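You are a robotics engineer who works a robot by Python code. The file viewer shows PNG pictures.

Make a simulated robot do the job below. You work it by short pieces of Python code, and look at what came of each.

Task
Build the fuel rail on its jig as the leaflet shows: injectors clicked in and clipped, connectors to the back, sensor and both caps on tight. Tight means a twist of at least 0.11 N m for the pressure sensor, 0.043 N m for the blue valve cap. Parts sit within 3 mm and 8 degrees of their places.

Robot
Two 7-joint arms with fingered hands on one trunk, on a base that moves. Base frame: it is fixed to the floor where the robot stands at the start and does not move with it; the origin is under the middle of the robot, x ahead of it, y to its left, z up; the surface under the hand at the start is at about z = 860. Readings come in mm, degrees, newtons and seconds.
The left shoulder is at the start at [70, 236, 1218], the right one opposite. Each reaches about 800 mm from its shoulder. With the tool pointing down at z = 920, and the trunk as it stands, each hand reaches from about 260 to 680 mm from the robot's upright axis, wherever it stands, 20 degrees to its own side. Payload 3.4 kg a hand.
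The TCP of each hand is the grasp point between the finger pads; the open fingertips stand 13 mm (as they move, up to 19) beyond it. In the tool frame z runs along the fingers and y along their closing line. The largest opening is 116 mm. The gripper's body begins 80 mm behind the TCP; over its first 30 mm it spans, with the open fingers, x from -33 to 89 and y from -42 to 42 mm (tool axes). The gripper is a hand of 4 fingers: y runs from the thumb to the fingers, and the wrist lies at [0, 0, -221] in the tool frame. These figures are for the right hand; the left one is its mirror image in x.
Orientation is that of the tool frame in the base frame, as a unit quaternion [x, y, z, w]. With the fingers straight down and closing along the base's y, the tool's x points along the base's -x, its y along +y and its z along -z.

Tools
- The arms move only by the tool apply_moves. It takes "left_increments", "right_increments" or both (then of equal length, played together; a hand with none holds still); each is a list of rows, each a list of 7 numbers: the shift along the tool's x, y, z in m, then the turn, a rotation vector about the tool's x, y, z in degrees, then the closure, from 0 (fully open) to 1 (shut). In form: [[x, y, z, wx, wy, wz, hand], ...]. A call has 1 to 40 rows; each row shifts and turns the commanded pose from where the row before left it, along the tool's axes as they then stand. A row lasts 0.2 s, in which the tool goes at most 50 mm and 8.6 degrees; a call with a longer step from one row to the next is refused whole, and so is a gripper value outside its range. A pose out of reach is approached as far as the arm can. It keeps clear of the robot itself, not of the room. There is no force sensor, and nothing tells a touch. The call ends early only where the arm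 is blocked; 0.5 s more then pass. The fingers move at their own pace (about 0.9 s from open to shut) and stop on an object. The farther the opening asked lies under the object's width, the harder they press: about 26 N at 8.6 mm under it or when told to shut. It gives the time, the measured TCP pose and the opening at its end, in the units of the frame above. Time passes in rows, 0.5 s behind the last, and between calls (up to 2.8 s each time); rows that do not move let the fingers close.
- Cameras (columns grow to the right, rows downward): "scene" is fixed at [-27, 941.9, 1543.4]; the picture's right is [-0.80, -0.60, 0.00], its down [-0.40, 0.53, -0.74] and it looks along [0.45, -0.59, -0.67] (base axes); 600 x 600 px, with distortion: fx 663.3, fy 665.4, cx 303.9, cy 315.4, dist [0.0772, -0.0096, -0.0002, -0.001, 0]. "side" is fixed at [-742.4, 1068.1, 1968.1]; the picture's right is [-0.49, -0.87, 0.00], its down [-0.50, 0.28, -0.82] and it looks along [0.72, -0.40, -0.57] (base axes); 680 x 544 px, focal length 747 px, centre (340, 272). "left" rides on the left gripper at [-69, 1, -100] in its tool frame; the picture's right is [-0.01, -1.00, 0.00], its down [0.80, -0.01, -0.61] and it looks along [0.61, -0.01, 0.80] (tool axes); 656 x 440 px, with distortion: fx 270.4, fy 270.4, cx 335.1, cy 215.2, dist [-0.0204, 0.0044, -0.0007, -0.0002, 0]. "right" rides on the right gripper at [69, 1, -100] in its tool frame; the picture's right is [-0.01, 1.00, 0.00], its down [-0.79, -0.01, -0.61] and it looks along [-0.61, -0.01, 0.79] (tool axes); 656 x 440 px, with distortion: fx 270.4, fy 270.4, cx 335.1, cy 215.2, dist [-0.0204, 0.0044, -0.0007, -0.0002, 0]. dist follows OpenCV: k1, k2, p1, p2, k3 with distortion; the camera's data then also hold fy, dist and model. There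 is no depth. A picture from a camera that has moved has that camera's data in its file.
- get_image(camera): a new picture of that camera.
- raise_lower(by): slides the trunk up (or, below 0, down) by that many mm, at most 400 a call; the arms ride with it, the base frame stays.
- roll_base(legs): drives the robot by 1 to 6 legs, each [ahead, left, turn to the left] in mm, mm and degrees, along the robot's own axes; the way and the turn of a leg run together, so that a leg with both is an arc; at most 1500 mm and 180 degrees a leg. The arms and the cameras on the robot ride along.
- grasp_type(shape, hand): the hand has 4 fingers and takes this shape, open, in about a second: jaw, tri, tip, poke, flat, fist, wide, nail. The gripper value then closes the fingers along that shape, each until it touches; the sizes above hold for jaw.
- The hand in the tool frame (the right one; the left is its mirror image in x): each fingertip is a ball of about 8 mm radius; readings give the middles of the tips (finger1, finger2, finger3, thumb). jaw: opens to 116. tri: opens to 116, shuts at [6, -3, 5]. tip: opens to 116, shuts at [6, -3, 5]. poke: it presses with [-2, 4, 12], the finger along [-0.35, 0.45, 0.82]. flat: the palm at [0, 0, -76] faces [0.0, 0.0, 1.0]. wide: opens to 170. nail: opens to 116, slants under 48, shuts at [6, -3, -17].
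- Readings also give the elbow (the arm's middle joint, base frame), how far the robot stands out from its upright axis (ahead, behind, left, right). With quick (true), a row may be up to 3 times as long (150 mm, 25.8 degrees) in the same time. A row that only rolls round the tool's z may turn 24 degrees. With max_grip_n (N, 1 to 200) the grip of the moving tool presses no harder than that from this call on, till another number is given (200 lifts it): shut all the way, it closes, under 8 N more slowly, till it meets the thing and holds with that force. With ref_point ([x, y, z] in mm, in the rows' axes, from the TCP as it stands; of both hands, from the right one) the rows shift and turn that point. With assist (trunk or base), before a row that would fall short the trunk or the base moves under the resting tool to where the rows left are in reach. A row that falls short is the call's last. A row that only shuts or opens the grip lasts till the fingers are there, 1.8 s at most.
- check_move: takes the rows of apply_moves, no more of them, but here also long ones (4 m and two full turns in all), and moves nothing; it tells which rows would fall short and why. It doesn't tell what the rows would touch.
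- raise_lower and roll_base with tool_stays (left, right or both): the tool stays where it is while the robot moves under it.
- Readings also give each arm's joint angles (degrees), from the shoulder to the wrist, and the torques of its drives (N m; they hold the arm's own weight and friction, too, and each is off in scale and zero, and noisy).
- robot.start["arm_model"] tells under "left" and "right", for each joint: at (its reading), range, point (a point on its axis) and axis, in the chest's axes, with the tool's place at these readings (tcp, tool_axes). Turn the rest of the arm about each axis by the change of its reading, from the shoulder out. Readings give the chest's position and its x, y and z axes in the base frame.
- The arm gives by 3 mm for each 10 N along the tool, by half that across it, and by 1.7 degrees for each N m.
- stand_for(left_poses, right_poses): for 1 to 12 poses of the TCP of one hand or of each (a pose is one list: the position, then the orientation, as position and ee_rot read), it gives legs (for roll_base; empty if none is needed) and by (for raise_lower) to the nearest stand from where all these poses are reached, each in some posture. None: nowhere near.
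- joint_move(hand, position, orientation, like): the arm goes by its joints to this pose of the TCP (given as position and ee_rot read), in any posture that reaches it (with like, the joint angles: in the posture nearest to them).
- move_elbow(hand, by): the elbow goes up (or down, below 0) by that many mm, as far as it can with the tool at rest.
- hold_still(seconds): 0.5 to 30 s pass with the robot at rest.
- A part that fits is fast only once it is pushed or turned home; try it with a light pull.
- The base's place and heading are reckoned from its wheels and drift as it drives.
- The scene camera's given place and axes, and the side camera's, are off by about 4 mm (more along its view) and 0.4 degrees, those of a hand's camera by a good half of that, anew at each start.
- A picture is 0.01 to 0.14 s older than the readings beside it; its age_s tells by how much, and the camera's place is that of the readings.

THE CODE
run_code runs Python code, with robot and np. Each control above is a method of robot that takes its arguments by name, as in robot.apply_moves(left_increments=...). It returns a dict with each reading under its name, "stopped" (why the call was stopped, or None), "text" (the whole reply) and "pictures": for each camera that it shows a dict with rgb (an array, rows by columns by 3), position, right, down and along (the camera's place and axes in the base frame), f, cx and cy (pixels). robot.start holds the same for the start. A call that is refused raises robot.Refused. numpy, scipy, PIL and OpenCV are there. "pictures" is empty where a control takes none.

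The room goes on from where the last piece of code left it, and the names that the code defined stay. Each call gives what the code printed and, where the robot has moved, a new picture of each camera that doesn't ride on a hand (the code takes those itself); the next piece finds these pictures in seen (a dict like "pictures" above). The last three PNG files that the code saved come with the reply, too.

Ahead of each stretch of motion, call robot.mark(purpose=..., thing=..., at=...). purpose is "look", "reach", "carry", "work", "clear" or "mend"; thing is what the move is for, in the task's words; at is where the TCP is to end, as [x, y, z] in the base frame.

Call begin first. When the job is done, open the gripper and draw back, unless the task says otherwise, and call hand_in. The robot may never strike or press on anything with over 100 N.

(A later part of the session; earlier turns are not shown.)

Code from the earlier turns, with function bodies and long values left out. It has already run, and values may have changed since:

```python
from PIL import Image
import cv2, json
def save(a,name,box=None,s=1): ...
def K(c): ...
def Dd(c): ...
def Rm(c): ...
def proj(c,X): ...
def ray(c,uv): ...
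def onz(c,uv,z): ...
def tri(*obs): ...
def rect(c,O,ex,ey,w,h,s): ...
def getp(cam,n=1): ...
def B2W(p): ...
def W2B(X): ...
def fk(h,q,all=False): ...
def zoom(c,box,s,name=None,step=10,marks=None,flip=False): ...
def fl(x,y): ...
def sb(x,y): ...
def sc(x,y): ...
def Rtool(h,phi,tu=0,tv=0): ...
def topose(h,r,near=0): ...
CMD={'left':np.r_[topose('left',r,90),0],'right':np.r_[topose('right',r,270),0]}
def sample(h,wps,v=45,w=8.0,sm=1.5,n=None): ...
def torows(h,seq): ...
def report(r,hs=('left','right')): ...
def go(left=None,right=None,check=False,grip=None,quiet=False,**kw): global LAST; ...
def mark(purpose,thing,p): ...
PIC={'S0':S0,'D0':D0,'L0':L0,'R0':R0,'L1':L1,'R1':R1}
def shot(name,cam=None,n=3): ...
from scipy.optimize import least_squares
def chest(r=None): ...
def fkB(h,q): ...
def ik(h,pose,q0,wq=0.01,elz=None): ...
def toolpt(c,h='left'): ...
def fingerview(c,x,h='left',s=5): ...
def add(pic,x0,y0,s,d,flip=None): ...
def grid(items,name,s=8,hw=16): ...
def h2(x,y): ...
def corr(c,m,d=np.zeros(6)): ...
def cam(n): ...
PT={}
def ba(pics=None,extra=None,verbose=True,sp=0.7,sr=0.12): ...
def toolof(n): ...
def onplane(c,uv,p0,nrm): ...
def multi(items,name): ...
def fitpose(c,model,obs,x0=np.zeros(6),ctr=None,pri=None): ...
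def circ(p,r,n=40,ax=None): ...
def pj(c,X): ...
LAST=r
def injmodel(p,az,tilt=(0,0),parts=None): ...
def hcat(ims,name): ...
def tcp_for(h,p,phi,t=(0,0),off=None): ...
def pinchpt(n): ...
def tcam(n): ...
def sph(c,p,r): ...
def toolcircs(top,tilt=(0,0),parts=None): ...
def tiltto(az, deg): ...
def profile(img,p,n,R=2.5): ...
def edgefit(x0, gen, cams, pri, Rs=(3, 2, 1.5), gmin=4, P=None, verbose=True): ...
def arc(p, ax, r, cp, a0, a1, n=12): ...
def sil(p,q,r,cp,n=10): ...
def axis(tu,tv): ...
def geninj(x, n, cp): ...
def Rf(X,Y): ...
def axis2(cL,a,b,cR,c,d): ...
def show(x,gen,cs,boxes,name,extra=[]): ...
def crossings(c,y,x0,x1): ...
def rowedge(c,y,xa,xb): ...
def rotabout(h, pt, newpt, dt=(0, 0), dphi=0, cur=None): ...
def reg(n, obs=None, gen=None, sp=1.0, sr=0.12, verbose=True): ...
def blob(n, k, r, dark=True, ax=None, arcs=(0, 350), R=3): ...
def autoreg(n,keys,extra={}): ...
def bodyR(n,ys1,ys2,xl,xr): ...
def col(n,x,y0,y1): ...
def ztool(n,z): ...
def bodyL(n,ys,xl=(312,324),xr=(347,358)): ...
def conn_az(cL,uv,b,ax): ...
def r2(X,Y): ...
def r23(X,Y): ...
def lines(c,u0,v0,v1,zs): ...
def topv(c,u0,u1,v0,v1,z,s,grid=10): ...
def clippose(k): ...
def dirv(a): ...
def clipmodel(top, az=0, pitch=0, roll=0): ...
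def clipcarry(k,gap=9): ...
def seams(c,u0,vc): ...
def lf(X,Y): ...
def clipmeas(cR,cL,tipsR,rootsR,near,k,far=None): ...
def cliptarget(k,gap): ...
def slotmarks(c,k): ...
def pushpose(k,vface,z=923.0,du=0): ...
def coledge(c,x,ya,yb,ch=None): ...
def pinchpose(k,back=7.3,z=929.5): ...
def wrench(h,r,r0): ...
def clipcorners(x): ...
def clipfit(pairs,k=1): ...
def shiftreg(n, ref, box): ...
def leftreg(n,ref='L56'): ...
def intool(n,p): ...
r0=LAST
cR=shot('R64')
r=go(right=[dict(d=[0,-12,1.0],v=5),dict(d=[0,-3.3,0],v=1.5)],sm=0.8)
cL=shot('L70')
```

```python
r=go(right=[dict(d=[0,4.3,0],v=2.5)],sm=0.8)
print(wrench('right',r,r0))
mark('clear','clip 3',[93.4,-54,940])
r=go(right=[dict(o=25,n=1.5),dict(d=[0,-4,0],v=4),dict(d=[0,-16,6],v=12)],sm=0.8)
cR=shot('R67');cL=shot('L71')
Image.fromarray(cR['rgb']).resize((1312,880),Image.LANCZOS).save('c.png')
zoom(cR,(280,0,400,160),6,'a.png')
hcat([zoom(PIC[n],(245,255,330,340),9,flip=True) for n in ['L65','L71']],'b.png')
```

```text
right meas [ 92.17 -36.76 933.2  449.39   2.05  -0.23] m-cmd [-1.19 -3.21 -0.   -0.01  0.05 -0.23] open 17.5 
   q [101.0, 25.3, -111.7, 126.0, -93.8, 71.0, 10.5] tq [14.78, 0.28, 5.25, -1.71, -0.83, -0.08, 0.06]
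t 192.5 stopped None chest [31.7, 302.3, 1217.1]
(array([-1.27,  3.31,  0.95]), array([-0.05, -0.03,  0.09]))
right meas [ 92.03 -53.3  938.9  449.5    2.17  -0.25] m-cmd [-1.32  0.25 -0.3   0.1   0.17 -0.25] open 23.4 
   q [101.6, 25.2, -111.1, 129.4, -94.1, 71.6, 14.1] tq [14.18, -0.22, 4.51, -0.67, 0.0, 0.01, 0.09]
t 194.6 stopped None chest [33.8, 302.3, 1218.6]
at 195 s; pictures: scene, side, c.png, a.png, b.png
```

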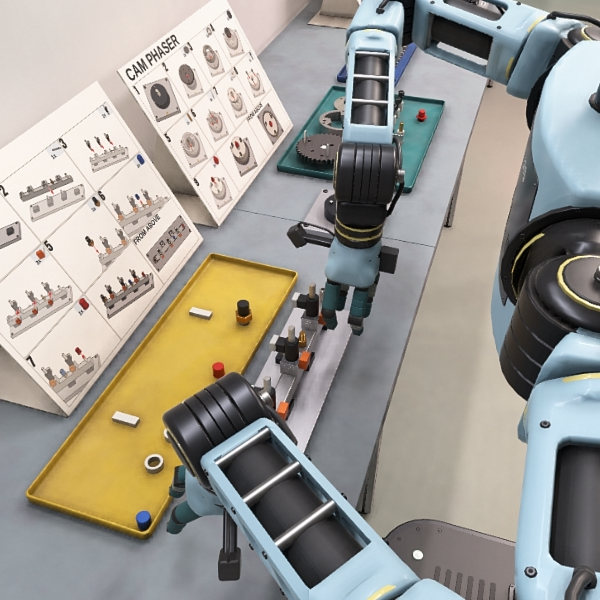

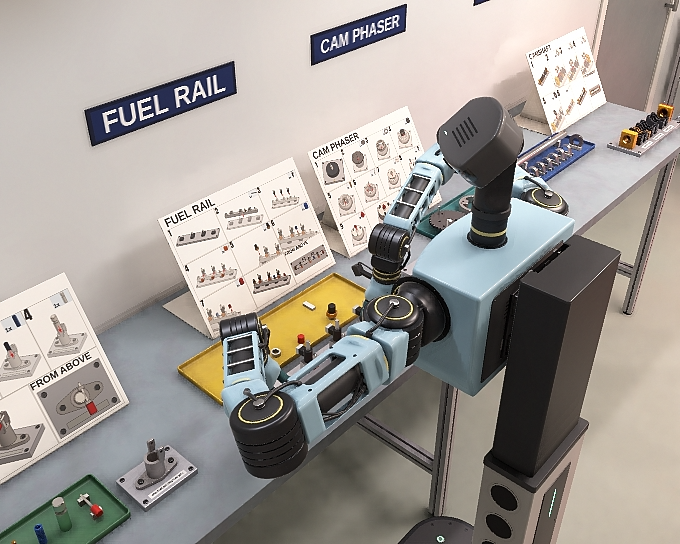

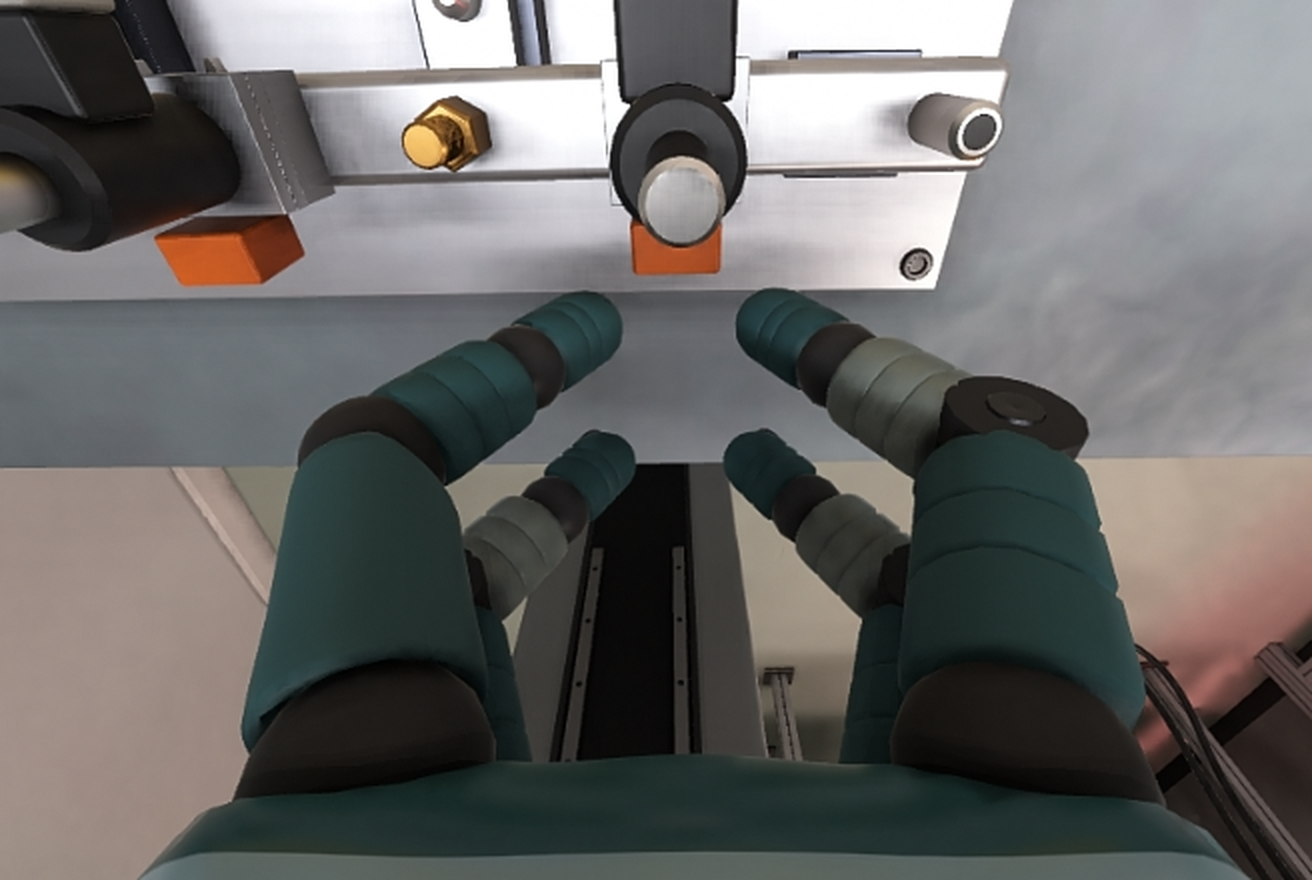

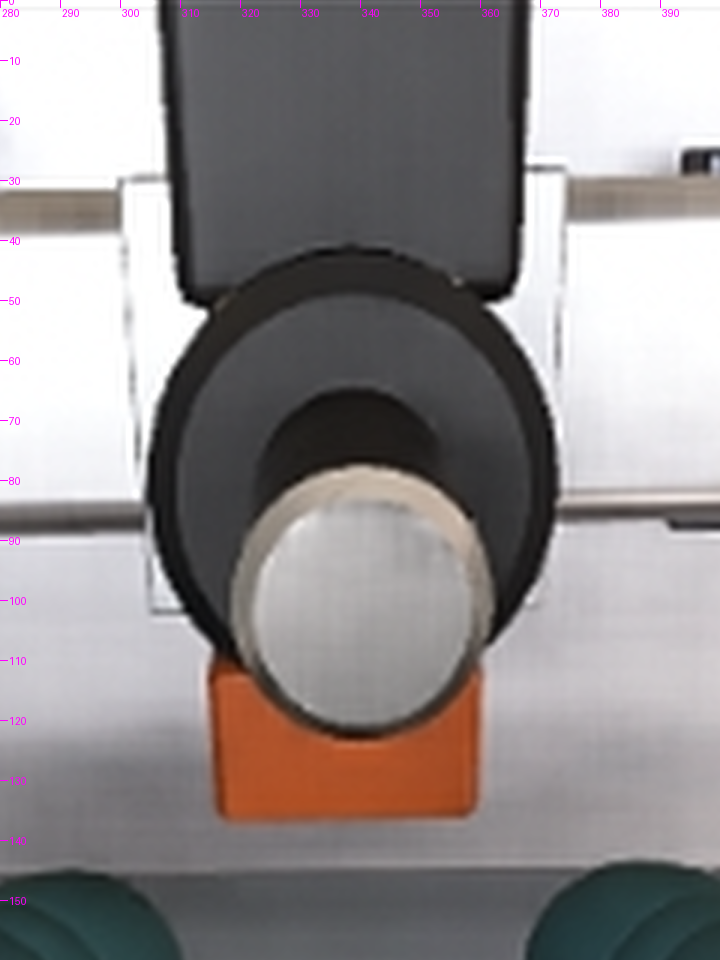

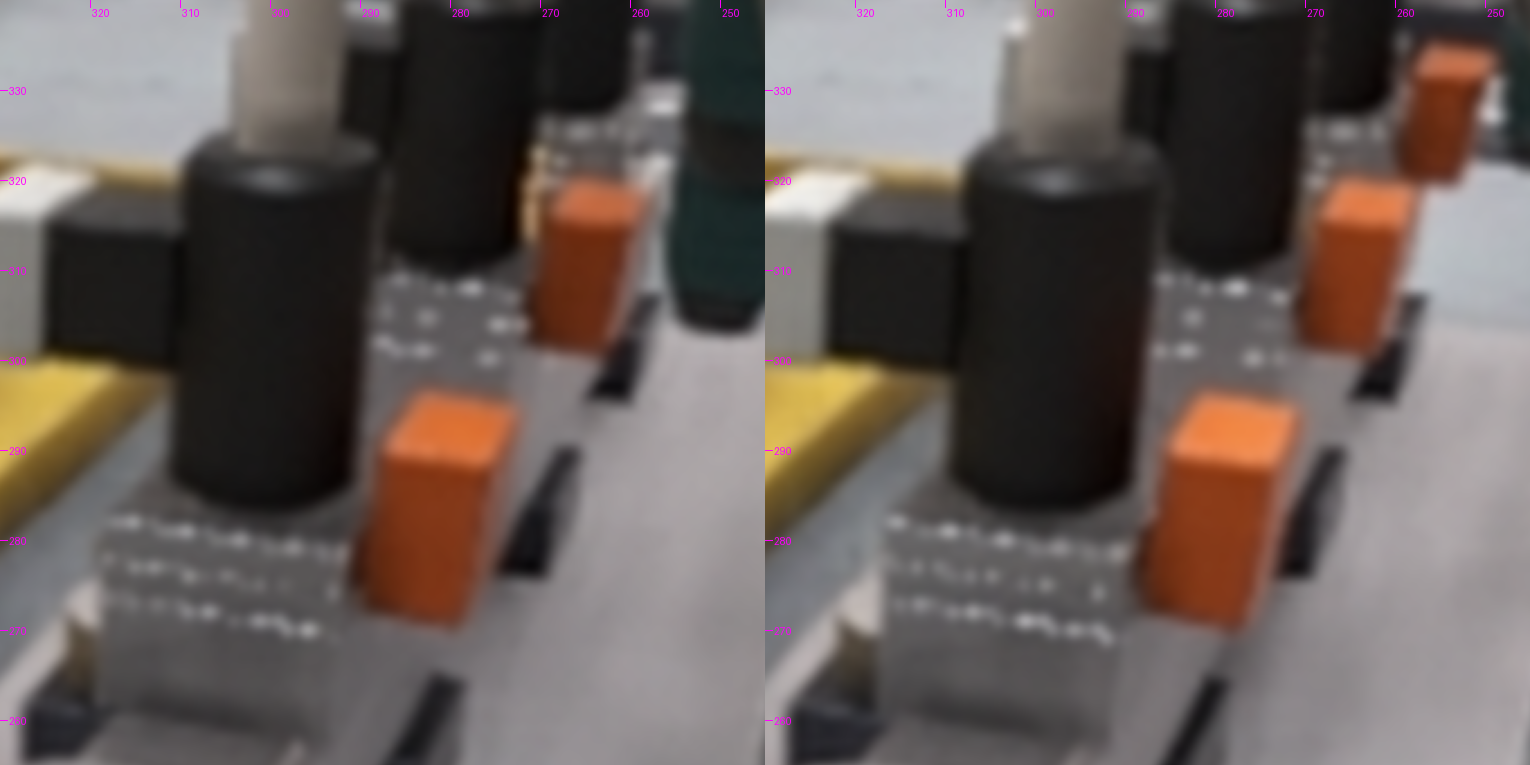

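```python
im=zoom(PIC['R60'],(120,120,560,400),3,'a.png',step=20)
print(PIC['R60']['tips'])
```

```text
[[18.3, 13.3, 2.5], [-18.8, 5.5, 0.0], [-19.3, -5.0, 0.0], [18.1, -13.6, 2.2]]
at 195 s; pictures: a.png
```

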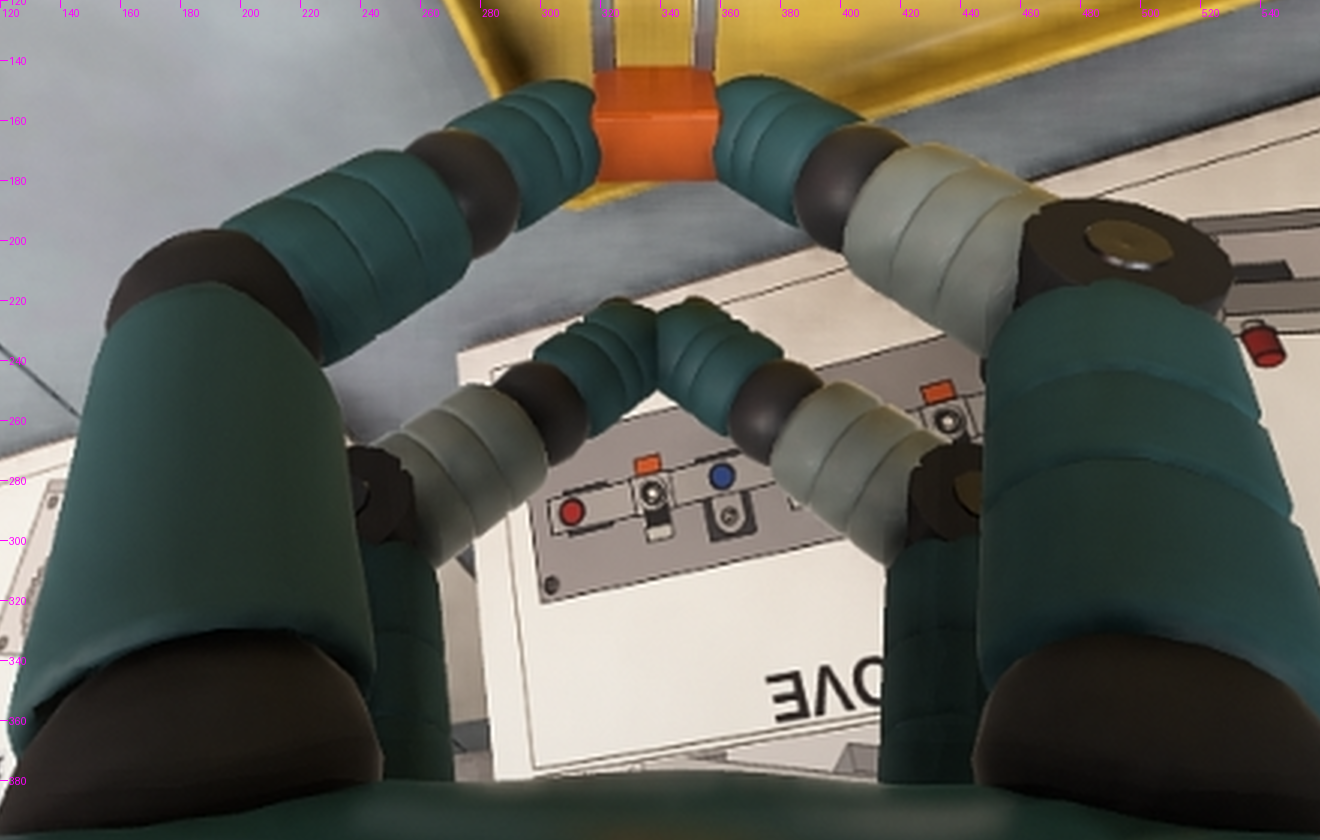

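```python
def tplane(n,uv,x):
    c=tcam(n);d=ray(c,uv);o=np.array(c['position']);return o+d*(x-o[0])/d[0]
for nm,uv,x in [('tip T',(302,165),19),('tip F',(376,164),19),('dip T',(271,184),19),('dip F',(407,183),19),('pip T',(191,230),19),('pipF',(487,228),19),('pip F cap',(496,200),29.5),('mcp T',(185,395),19),('mcp F',(507,398),19),
                ('far dip',(298,257),-19),('far dip F',(381,257),-19),('far pip',(237,292),-19),('far pipF',(443,292),-19)]:
    print(nm,tplane('R60',uv,x))
im=zoom(PIC['R67'],(120,120,560,400),3,'a.png',step=20)
for nm,uv,x in [('tip T',(293,162),19),('tip F',(386,162),19),('dip T',(260,183),19),('dip F',(419,182),19),('pip T',(185,231),19),('pipF',(497,229),19),('pip F cap',(508,204),29.5)]:
    print(nm,tplane('R67',uv,x))
```

```text
tip T [ 19.   -14.5    2.36]
tip F [19.   15.88  2.78]
dip T [ 19.   -24.42 -12.6 ]
dip F [ 19.    25.37 -12.55]
pip T [ 19.   -43.05 -38.34]
pipF [ 19.    43.3  -38.28]
pip F cap [ 29.5   41.75 -39.23]
mcp T [ 19.   -26.11 -80.96]
mcp F [ 19.    27.38 -81.62]
far dip [-19.   -17.96 -12.83]
far dip F [-19.    19.41 -13.14]
far pip [-19.   -40.18 -31.76]
far pipF [-19.    41.32 -32.31]
tip T [ 19.   -18.54   5.16]
tip F [19.   20.26  4.55]
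dip T [ 19.   -28.63 -11.82]
dip F [ 19.    29.94 -11.89]
pip T [ 19.   -44.63 -38.78]
pipF [ 19.    46.01 -38.77]
pip F cap [ 29.5   44.01 -41.1 ]
at 195 s; pictures: a.png
```

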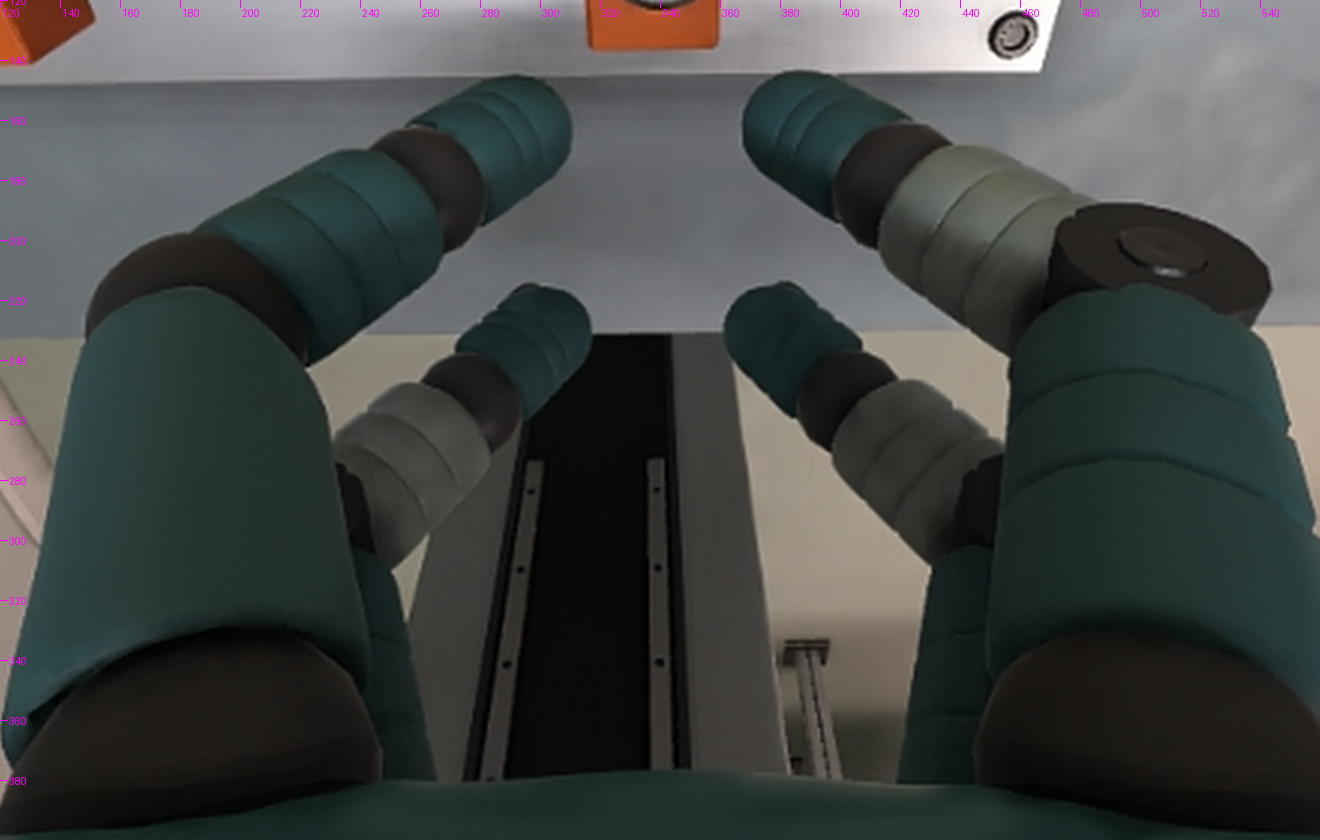

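```python
def handspheres(h,on,of=None):
    # on: opening of the camera-side pair, of: of the other pair
    of=on if of is None else of;sx=1 if h=='right' else -1;P=[];Rr=[]
    for x,o in ((19*sx,on),(-19*sx,of)):
        for s in (1,-1):
            J=np.array([[x,s*(o/2+8),5],[x,s*(o/2+17.5),-12],[x,s*(40.5+0.23*o),-38.5],[x,s*26.5,-81]]);rj=[8,9,10.5,12]
            for i in range(3):
                for f in np.linspace(0,1,7): P.append(J[i]*(1-f)+J[i+1]*f);Rr.append(rj[i]*(1-f)+rj[i+1]*f)
    for x in np.linspace(-25,25,6):
        for y in np.linspace(-34,34,7):
            for z in (-84,-100,-118): P.append([x,y,z]);Rr.append(8)
    for x in (45,60,75):
        for y in (-14,0,14):
            for z in (-94,-112): P.append([x*sx,y,z]);Rr.append(14)
    return np.array(P),np.array(Rr)
def dcyl(P,c,r,z0,z1):
    a=np.hypot(P[:,0]-c[0],P[:,1]-c[1])-r;b=np.maximum(z0-P[:,2],P[:,2]-z1)
    return np.hypot(np.maximum(a,0),np.maximum(b,0))+np.minimum(np.maximum(a,b),0)
def dbox(P,lo,hi):
    d=np.maximum(np.array(lo)-P,P-np.array(hi));return np.linalg.norm(np.maximum(d,0),axis=1)+np.minimum(d.max(1),0)
def obst(P,skip=()):
    D_={}
    for k in (1,2,3):
        u=PT['jcup%d'%k][0];v=-2.7
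        D_['inj%d'%k]=np.minimum(dcyl(P,(u,v),9,926,959),dcyl(P,(u,v),4.6,959,981.5))
        D_['con%d'%k]=dbox(P,(u-8.5,v,936),(u+8.5,v+29,955))
        D_['clip%d'%k]=dbox(P,(u-8.5,v-23.5,918),(u+8.5,v-12,935))
        D_['cup%d'%k]=dbox(P,(u-13,v-12,905),(u+13,v+12,926))
    D_['rail']=dbox(P,(-158,-13,887),(160,8,907.5));D_['jig']=dbox(P,(-180,-60,860),(180,60,872.5));D_['bench']=P[:,2]-860
    D_['inlet']=dcyl(P,(147.5,-2.5),7.5,907,931);D_['valve']=dcyl(P,(46.8,-2.5),7.5,907,934);D_['sensor']=np.minimum(dcyl(P,(-144.2,-3),13,907,926),dcyl(P,(-144.2,-3),7.5,907,946))
    return {k:v for k,v in D_.items() if k not in skip}
def clearance(h,p,Rm,on,of=None,skip=()):
    P,Rr=handspheres(h,on,of);W=P@Rm.T+p;D_=obst(W,skip);k=min(D_,key=lambda k:(D_[k]-Rr).min());return (D_[k]-Rr).min(),k
def Rpitch(h,phi,pitch):
    # pitch>0: the wrist leans to the camera's side
    return Rtool(h,phi,*tiltto(phi+180,pitch))
def scan(h,c,pair,pitch,phis,o=22,skip=(),oclosed=13):
    sx=(1 if h=='right' else -1)*(1 if pair=='near' else -1);out=[]
    for ph in phis:
        Rm=Rpitch(h,ph,pitch);p=np.asarray(c)-Rm@np.array([19*sx,0,4]);
        a=clearance(h,p,Rm,o,o,skip);b=clearance(h,p,Rm,*((oclosed,-5) if pair=='near' else (-5,oclosed)),skip)
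        m=min(a,b);out.append('%d:%.0f%s'%(ph,m[0],'('+m[1]+')' if m[0]<4 else ''))
    print(pair,pitch,' '.join(out))
print('sensor');scan('right',[-144.2,-3,937],'near',0,range(-90,91,10),skip=('sensor',))
print('blue cap')
for pair,pitches in (('near',(0,20,30,40,50)),('far',(-20,-30,-40,-50))):
    for pt_ in pitches: scan('right',[46.8,-2.5,930],pair,pt_,range(-70,71,10),skip=('valve',))
for pt_ in (30,45,60): scan('right',[46.8,-2.5,930],'near',pt_,range(200,341,10),skip=('valve',))
```

```text
sensor
near 0 -90:-7(inj1) -80:-3(inj1) -70:4(inj1) -60:8 -50:11 -40:15 -30:20 -20:21 -10:21 0:21 10:21 20:21 30:21 40:21 50:17 60:11 70:4 80:-3(inj1) 90:-7(inj1)
blue cap
near 0 -70:-13(con2) -60:-16(con2) -50:-17(con2) -40:-15(inj2) -30:-16(inj2) -20:-13(inj2) -10:-10(inj2) 0:-10(con2) 10:-14(con2) 20:-17(con2) 30:-16(inj2) 40:-15(inj2) 50:-11(clip2) 60:-9(clip2) 70:-5(con2)
near 20 -70:-14(inj3) -60:-13(inj2) -50:-12(inj2) -40:-13(inj2) -30:-12(inj2) -20:-9(inj2) -10:-8(inj2) 0:-7(con2) 10:-10(con2) 20:-11(con2) 30:-12(inj2) 40:-13(inj2) 50:-12(inj2) 60:-13(inj2) 70:-14(inj3)
near 30 -70:-13(inj3) -60:-13(inj3) -50:-12(inj3) -40:-9(inj2) -30:-10(inj2) -20:-7(inj2) -10:-5(inj2) 0:-4(con2) 10:-7(con2) 20:-9(con2) 30:-10(inj2) 40:-9(inj2) 50:-13(inj3) 60:-13(inj3) 70:-13(inj3)
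near 40 -70:-12(inj3) -60:-14(inj3) -50:-12(con3) -40:-11(con3) -30:-9(con3) -20:-6(con3) -10:-2(inj2) 0:-1(con2) 10:-3(con2) 20:-5(con2) 30:-6(inj2) 40:-8(inj3) 50:-11(inj3) 60:-14(inj3) 70:-12(con3)
near 50 -70:-10(inj3) -60:-16(inj3) -50:-15(con3) -40:-13(con3) -30:-13(con3) -20:-11(con3) -10:-4(con3) 0:3(con3) 10:2(con2) 20:-0(con2) 30:-2(inj2) 40:-7(inj3) 50:-15(inj3) 60:-16(inj3) 70:-15(con3)
far -20 -70:-14(inj2) -60:-13(inj3) -50:-12(inj3) -40:-13(inj3) -30:-12(inj3) -20:-11(con3) -10:-10(con3) 0:-7(con3) 10:-8(inj3) 20:-9(inj3) 30:-12(inj3) 40:-13(inj3) 50:-12(inj3) 60:-13(inj3) 70:-14(inj2)
far -30 -70:-13(inj2) -60:-13(inj2) -50:-13(inj2) -40:-9(inj3) -30:-10(inj3) -20:-9(con3) -10:-7(con3) 0:-4(con3) 10:-5(inj3) 20:-7(inj3) 30:-10(inj3) 40:-9(inj3) 50:-12(inj2) 60:-13(inj2) 70:-13(inj2)
far -40 -70:-12(con2) -60:-14(inj2) -50:-11(inj2) -40:-8(inj2) -30:-6(inj3) -20:-5(con3) -10:-3(con3) 0:-0(con3) 10:-1(inj3) 20:-6(con2) 30:-9(con2) 40:-11(con2) 50:-12(con2) 60:-14(inj2) 70:-12(inj2)
far -50 -70:-15(con2) -60:-16(inj2) -50:-15(inj2) -40:-7(inj2) -30:-2(inj3) -20:-0(con3) -10:2(con3) 0:3(con2) 10:-4(con2) 20:-11(con2) 30:-13(con2) 40:-14(con2) 50:-15(con2) 60:-16(inj2) 70:-10(inj2)
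near 30 200:-7(inj3) 210:-10(inj3) 220:-9(inj3) 230:-12(inj2) 240:-13(inj2) 250:-13(inj2) 260:-9(inj2) 270:-2(inj2) 280:-9(inj3) 290:-13(inj3) 300:-13(inj3) 310:-12(inj3) 320:-9(inj2) 330:-10(inj2) 340:-7(inj2)
near 45 200:-9(con2) 210:-11(con2) 220:-12(con2) 230:-14(con2) 240:-15(inj2) 250:-11(inj2) 260:-8(inj3) 270:-8(inj2) 280:-8(inj2) 290:-11(inj3) 300:-15(inj3) 310:-14(con3) 320:-12(con3) 330:-11(con3) 340:-9(con3)
near 60 200:-13(con2) 210:-18(con2) 220:-18(con2) 230:-17(inj2) 240:-15(inj2) 250:-10(inj2) 260:-9(inj2) 270:-4(inj2) 280:-9(inj3) 290:-10(inj3) 300:-15(inj3) 310:-17(inj3) 320:-18(con3) 330:-18(con3) 340:-13(con3)
at 195 s; pictures: none, as the robot has not moved
```

```python
pS=tcp_for('right',[108.0,111.3,896.5],422,off=[19,0.5,5]);print(pS)
wpR=[dict(p=[94,-58,985],t=[0,0],v=30),dict(p=[97,-35,1012],phi=440),dict(p=[pS[0],pS[1]-30,1008],phi=426,o=28),dict(p=pS+[0,-3,60],phi=422),dict(p=pS+[0,0,24],v=22)]
wpL=[dict(p=[-270,30,965],phi=180),dict(p=[-292,122,962],phi=140,t=tiltto(320,14))]
rr=go(left=wpL,right=wpR,check=True)
if 'every row' in rr['text']:
    mark('reach','pressure sensor',pS)
    r=go(left=wpL,right=wpR)
    cR=shot('R68');cL=shot('L72')
    Image.fromarray(cR['rgb']).resize((1312,880),Image.LANCZOS).save('a.png')
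    Image.fromarray(cL['rgb'][::-1,::-1]).resize((1312,880),Image.LANCZOS).save('b.png')
    zoom(cR,(295,95,385,185),9,'c.png',marks=[pj(cam('R68'),circ(np.array([108,111.3,901.7]),7.5))])
```

```text
[ 98.64  94.76 901.5 ]
10 rows; every row is in reach
left fingertips at the last pose, as now bent (base frame): [[316.0, 820.0, 953.0], [303.0, 785.0, 962.0], [426.0, 737.0, 962.0], [439.0, 771.0, 953.0]]
right fingertips at the last pose, as now bent (base frame): [[487.0, 379.0, 921.0], [450.0, 386.0, 921.0], [456.0, 424.0, 920.0], [493.0, 419.0, 920.0]]
left meas [-292.28  121.37  960.7   139.67   -9.3   -10.8 ] m-cmd [-0.28 -0.63 -1.3  -0.33 -0.3  -0.07] open 115.9 
   q [98.1, 61.9, -108.2, 84.7, -71.7, 84.1, -20.7] tq [11.05, -2.01, 5.46, 0.13, 0.11, 0.05, -0.19]
right meas [ 96.86  94.   925.7  422.02  -0.41  -0.07] m-cmd [-1.78 -0.76  0.2   0.02 -0.41 -0.07] open 26.6 
   q [96.8, 22.5, -110.1, 96.7, -85.3, 72.1, 10.6] tq [17.18, 0.37, 5.18, -0.86, -0.12, -0.02, 0.19]
t 197.1 stopped None chest [34.4, 303.0, 1218.7]
at 197 s; pictures: scene, side, a.png, b.png, c.png
```

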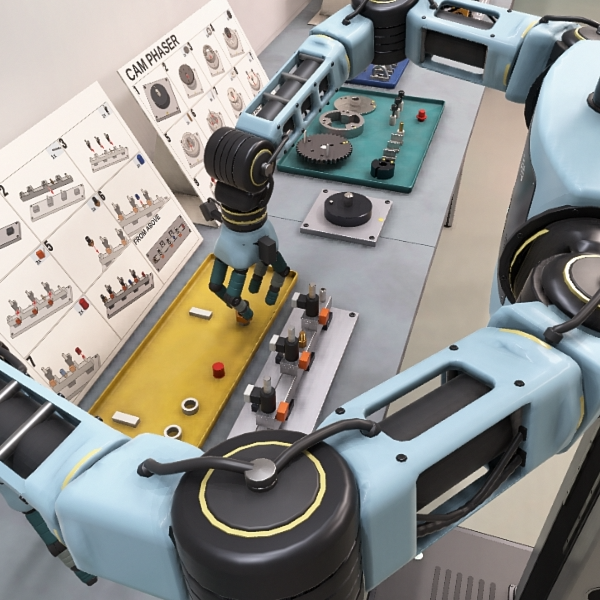

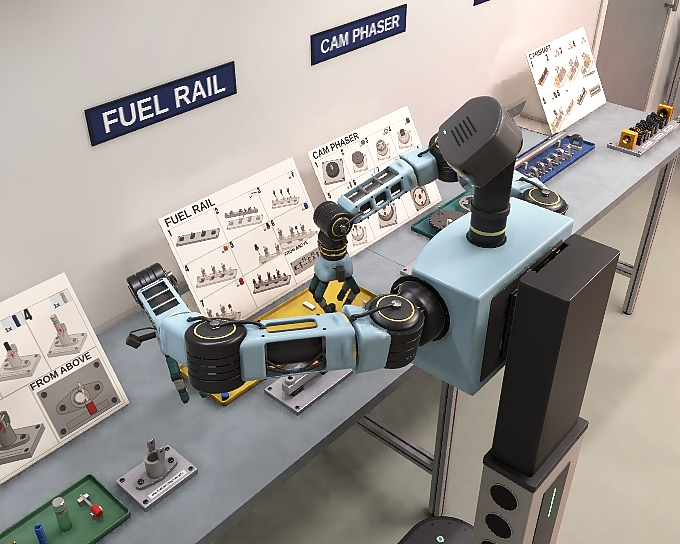

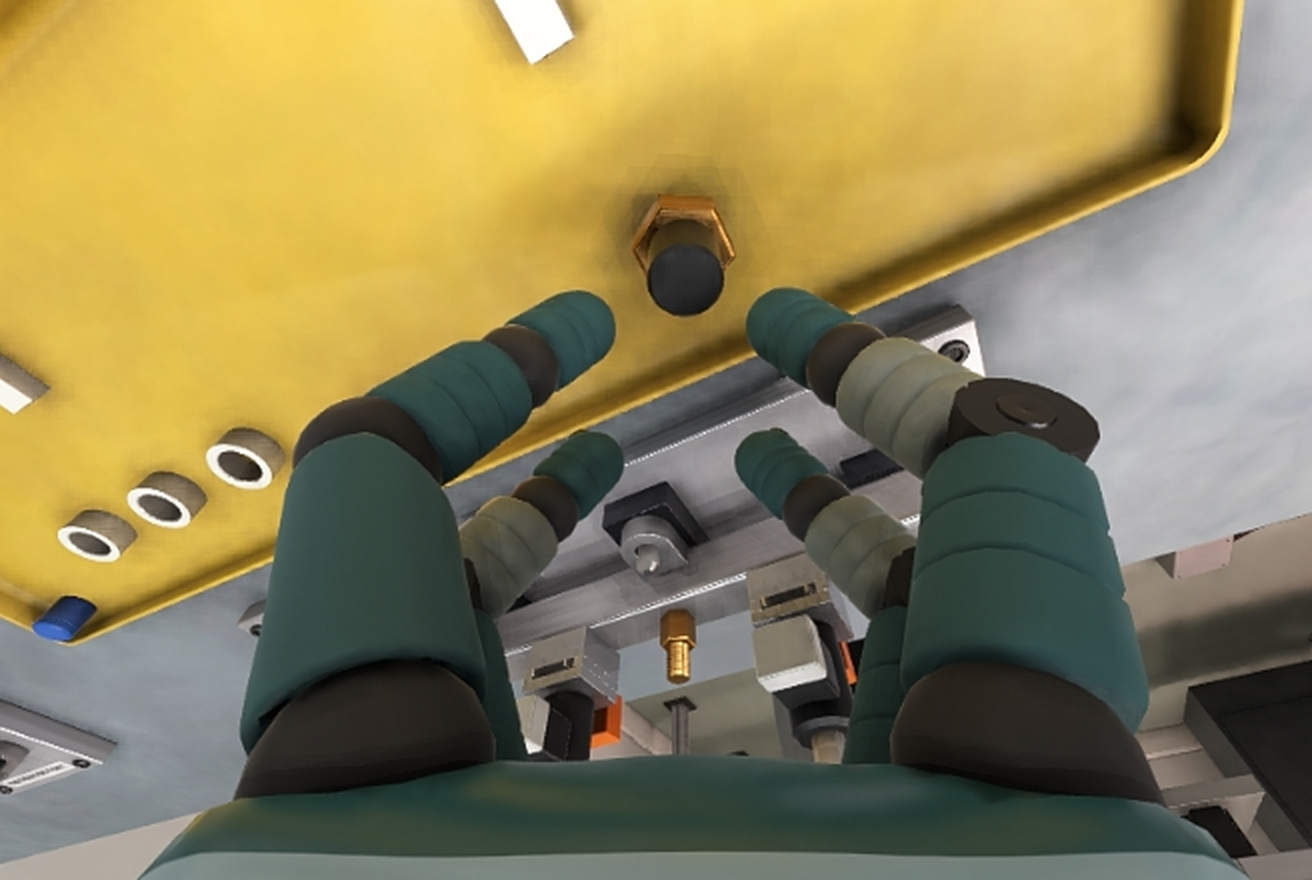

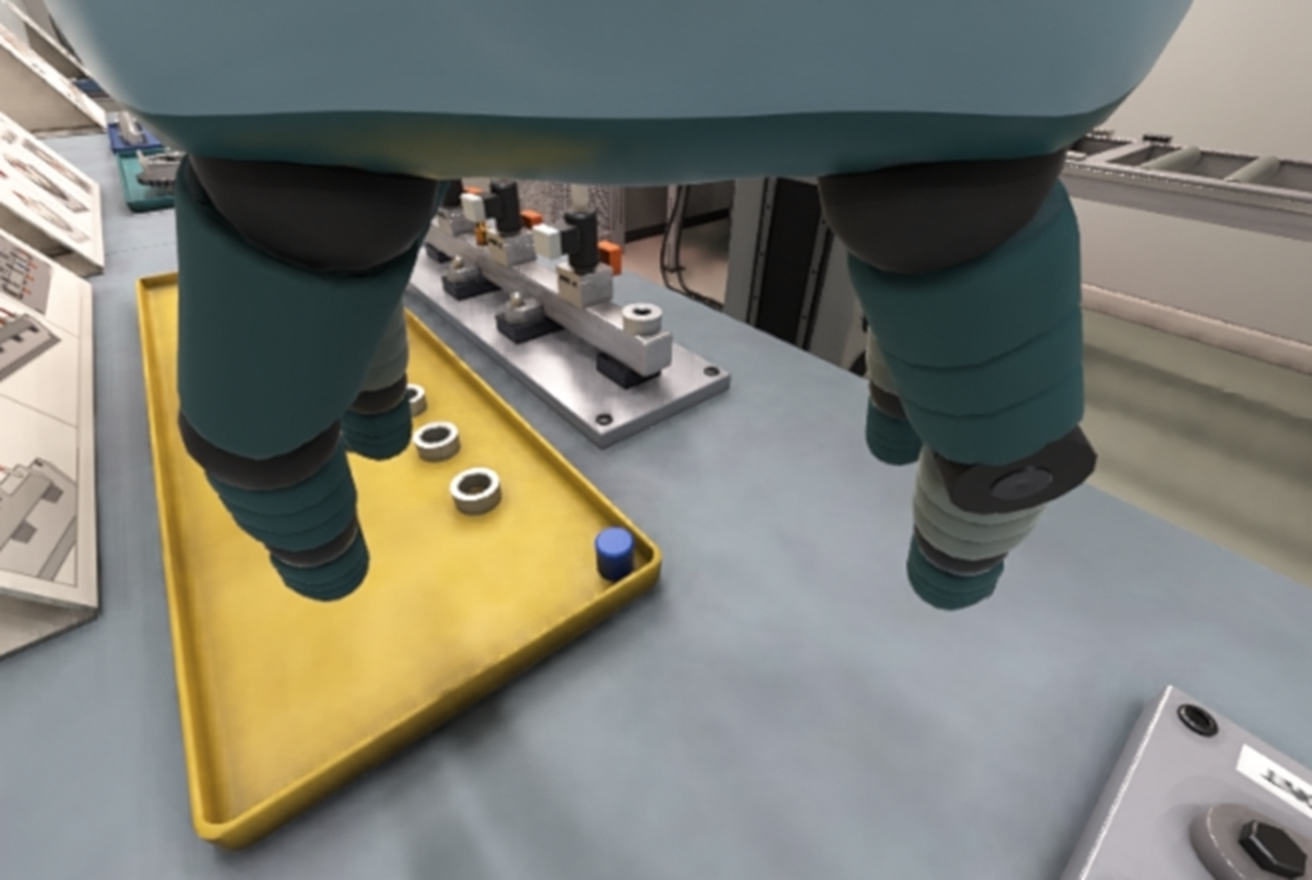

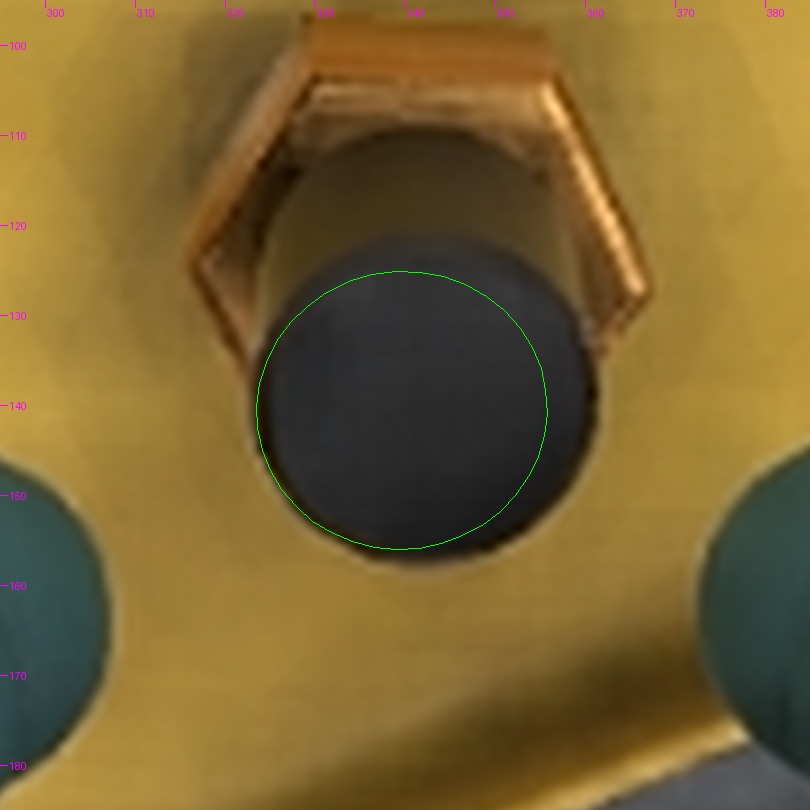

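```python
def fitcirc(c,pts,z):
    P=np.array([W2B(onz(c,p,z))[:2] for p in pts]);s=least_squares(lambda x:np.linalg.norm(P-x[:2],axis=1)-x[2],[*P.mean(0),8]);return s.x,np.abs(s.fun).max()
c=cam('R68')
x,e=fitcirc(c,[(322.8,140),(361.5,139.5),(342,158),(328.5,152.8),(355.7,152.6),(342,120.5)],901.0);print(x,e)
hx=[W2B(onz(c,p,884)) for p in [(315.7,123.5),(367.5,127.5),(329.3,103),(356.5,104.5)]];print(hx,np.linalg.norm(hx[0]-hx[1]),(hx[0]+hx[1])/2)
cS=np.r_[x[:2],901.7]
tgt=tcp_for('right',cS,422,off=[20.7,0.8,-3.5]);print(tgt)
r=go(right=[dict(p=tgt+[1.3,0.8,10],t=[0.3,0.1],v=12),dict(p=tgt+[1.3,0.8,0],v=6)],sm=1.0)
c=shot('R69')
zoom(c,(280,100,400,200),8,'a.png')
```

```text
[109.15 110.93   9.07] 0.06365769054363568
[array([ 98.54, 118.92, 884.  ]), array([121.01, 104.34, 884.  ]), array([109.58, 124.4 , 884.  ]), array([120.98, 117.4 , 884.  ])] 26.779245211345536 [109.78 111.63 884.  ]
[ 98.73  93.03 898.2 ]
right meas [ 99.83  93.1  898.1  422.02   0.11  -0.05] m-cmd [-0.2  -0.73 -0.1   0.02 -0.19 -0.15] open 26.6 
   q [94.2, 22.1, -112.0, 96.1, -88.4, 69.2, 11.3] tq [17.21, 0.31, 4.95, -0.91, -0.13, -0.05, 0.1]
t 198.4 stopped None chest [34.4, 303.1, 1218.7]
at 198 s; pictures: scene, side, a.png
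```

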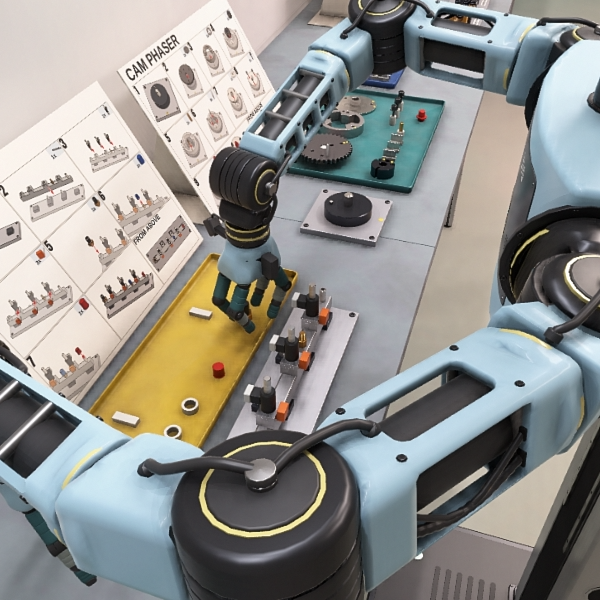

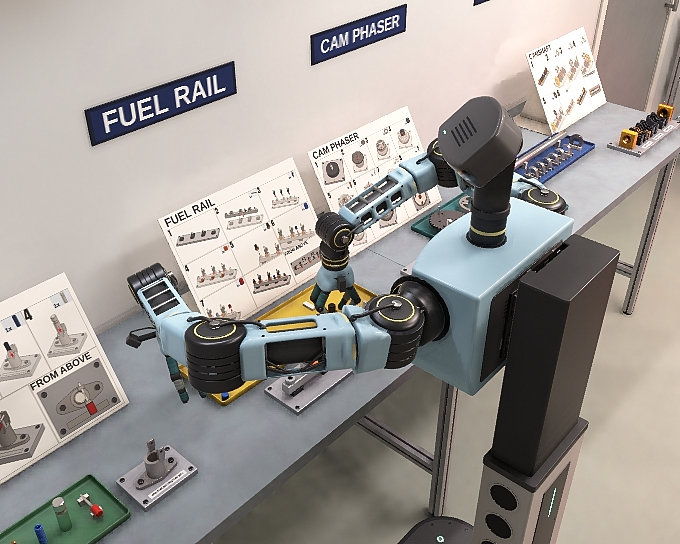

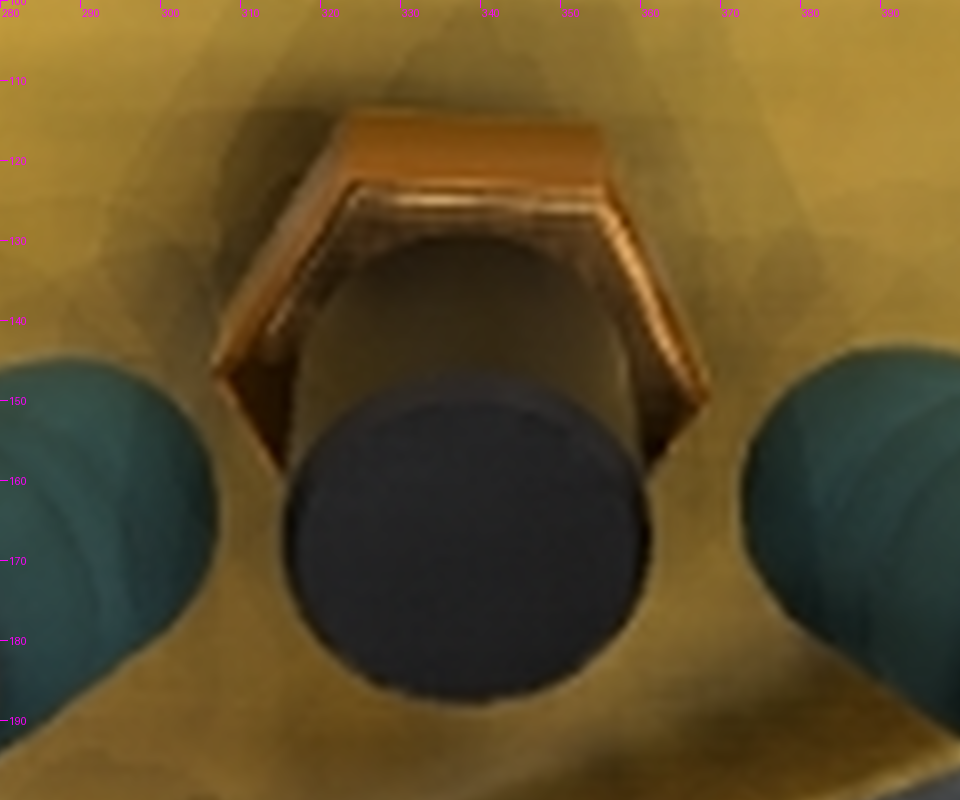

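```python
def tcirc(n,pts,r):
    # circle of known radius, square to the tool's z, in the tool frame
    c=tcam(n);o=np.array(c['position']);ds=[ray(c,p) for p in pts]
    def f(x): return [np.linalg.norm((o+d*(x[2]-o[2])/d[2])[:2]-x[:2])-r for d in ds]
    s=least_squares(f,[20*(1 if c['cam']=='right' else -1),0,0]);return s.x,np.abs(s.fun).max()
print(tcirc('R69',[(315.3,166),(361.4,166.5),(338.5,188),(321.5,181.5),(355,181.5),(338.5,146)],9.05))
print(tcirc('R68',[(322.8,140),(361.5,139.5),(342,158),(328.5,152.8),(355.7,152.6),(342,120.5)],9.05))
c=tcam('R69')
for nm,uv in [('T front',(288,144.5)),('T inner',(307.3,164)),('F front',(391,143.3)),('F inner',(372.5,163))]:
    d=ray(c,uv);o=np.array(c['position']);print(nm,o+d*(5-o[2])/d[2])
print(PIC['R69']['tips'],PIC['R68']['tips'],PIC['R67']['tips'],PIC['R59']['tips'])
```

```text
(array([20.32,  0.35, -3.11]), np.float64(0.055311031987280046))
(array([ 60.95,  -2.16, -98.13]), np.float64(3.552713678800501e-15))
T front [ 26.77 -19.73   5.  ]
T inner [ 18.11 -12.6    5.  ]
F front [26.96 21.49  5.  ]
F inner [18.35 14.73  5.  ]
[[18.9, 23.4, 5.7], [-19.0, 22.2, 4.4], [-19.3, -22.0, 5.4], [18.1, -20.9, 5.1]] [[18.9, 23.4, 5.7], [-19.0, 22.2, 4.4], [-19.3, -22.0, 5.4], [18.1, -20.9, 5.1]] [[19.3, 20.3, 4.1], [-18.6, 18.8, 4.2], [-19.0, -19.0, 4.0], [17.6, -19.3, 6.3]] [[19.3, 19.0, 5.0], [-19.0, 19.6, 6.0], [-18.2, -17.4, 5.9], [19.1, -17.8, 4.8]]
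at 198 s; pictures: none, as the robot has not moved
```

```python
def toolmove(h,d): return Rtool(h,*CMD[h][3:6])@np.asarray(d,float)
r=go(right=[dict(d=toolmove('right',[1.6,-0.5,0]),o=22,v=2)],sm=0.6)
c=shot('R70')
zoom(c,(280,100,400,200),8,'a.png')
def darkcirc(n,guess,rpx,thr=None,ang=(-20,200)):
    # edge points of a dark disc along rays (angles in the picture: 0 right, 90 down)
    g=cv2.GaussianBlur(PIC[n]['rgb'].astype(np.float32),(0,0),0.6);pts=[]
    from scipy.ndimage import map_coordinates
    for a in np.radians(np.linspace(*ang,16)):
        rr_=np.linspace(rpx-5,rpx+5,81);xs=guess[0]+rr_*np.cos(a);ys=guess[1]+rr_*np.sin(a)*0.93
        v=np.array([map_coordinates(g[...,k],[ys-.5,xs-.5],order=1) for k in range(3)]).T;gr=np.linalg.norm(np.gradient(v,axis=0),axis=1)
        w=np.clip(gr-gr.max()*.6,0,None);pts.append(((xs*w).sum()/w.sum(),(ys*w).sum()/w.sum()))
    return pts
print(tcirc('R69',darkcirc('R69',(338.4,167),22.5,ang=(0,180)),9.05))
print(tcirc('R70',darkcirc('R70',(339,170),22.5,ang=(20,160)),9.05))
```

```text
right meas [ 98.35  94.34 896.1  422.02   0.15   0.06] m-cmd [-1.99 -1.14 -2.11  0.02 -0.15 -0.04] open 20.8 
   q [94.0, 22.0, -112.0, 95.6, -88.3, 69.1, 10.9] tq [17.11, 0.49, 5.2, -0.91, -0.14, -0.05, 0.13]
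t 199.2 stopped None chest [34.4, 303.1, 1218.7]
(array([20.09,  0.54, -3.29]), np.float64(0.12830469603506778))
(array([18.65,  1.18, -4.58]), np.float64(0.12030611924662082))
at 199 s; pictures: scene, side, a.png
```

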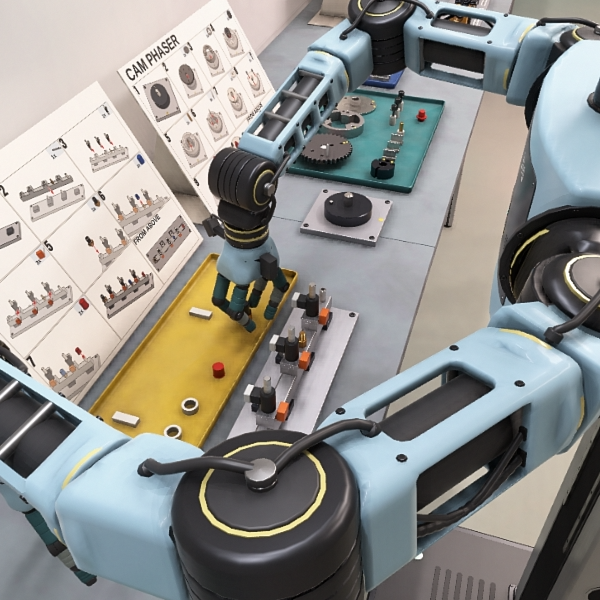

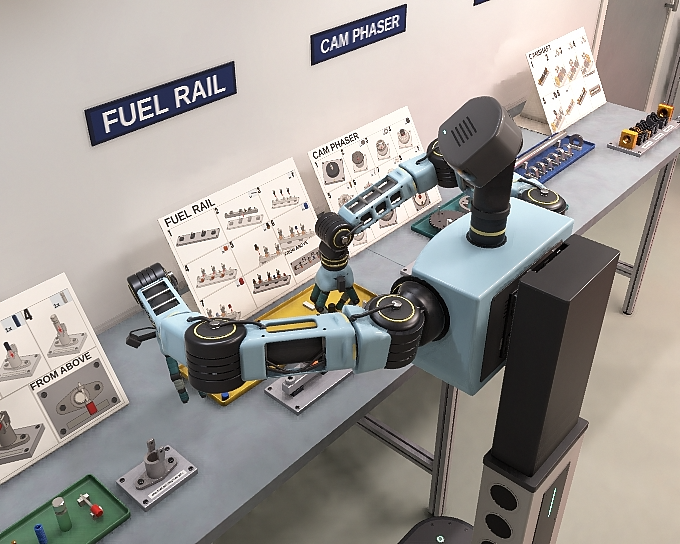

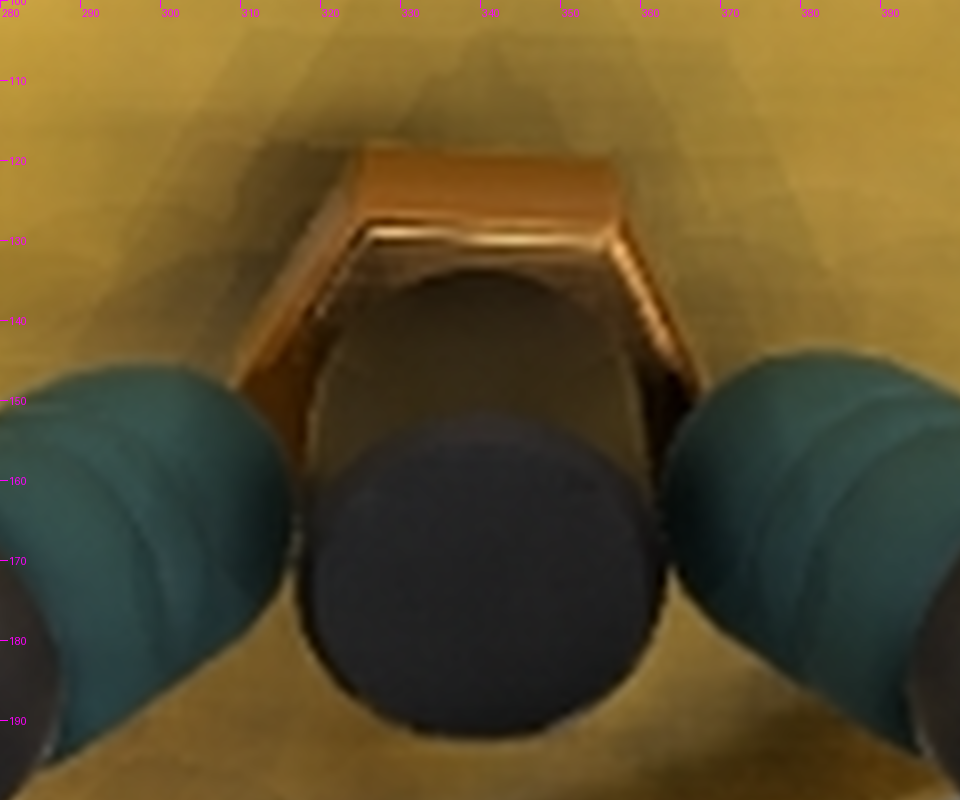

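```python
r=go(right=[dict(o=9,n=1.5)],sm=0.5)
c=shot('R71');print(r['right_fingertips'])
mark('carry','pressure sensor',[-153,-20,955])
r=go(right=[dict(d=[0,0,14],v=7),dict(d=[-4,0,30],v=20)],sm=0.8)
c=shot('R72');print(r['right_fingertips']);shot('S2')
hcat([zoom(PIC[n],(280,100,400,200),7) for n in ['R71','R72']],'a.png')
zoom(PIC['S2'],(215,270,275,335),12,'b.png')
print(tcirc('R72',darkcirc('R72',(340,172),22.5,ang=(40,140)),9.05))
```

```text
right meas [ 98.54  94.27 895.8  422.02   0.15   0.06] m-cmd [-1.8  -1.2  -2.41  0.02 -0.15 -0.04] open 17.1 
   q [94.0, 22.0, -112.0, 95.7, -88.4, 69.1, 10.9] tq [18.29, -0.07, 5.28, -0.99, -0.07, 0.0, 0.1]
t 200.4 stopped None chest [34.4, 303.1, 1218.7]
[[19.5, 13.6, 3.1], [-19.3, 4.6, 0.2], [-19.2, -4.1, 0.2], [19.5, -12.6, 2.9]]
right meas [ 95.45  95.43 942.6  422.02   0.15   0.06] m-cmd [-0.89 -0.04  0.39  0.02 -0.15 -0.04] open 16.7 
   q [98.2, 23.1, -108.5, 97.7, -84.6, 73.8, 11.0] tq [18.34, 0.56, 5.36, -1.03, -0.02, 0.05, 0.11]
t 202.0 stopped None chest [34.4, 303.2, 1218.7]
[[19.5, 13.6, 3.1], [-19.3, 4.6, 0.2], [-19.2, -4.1, 0.2], [19.0, -13.8, 2.3]]
(array([ 22.53,   1.76, -11.66]), np.float64(1.1665521592872752))
at 202 s; pictures: scene, side, a.png, b.png
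```

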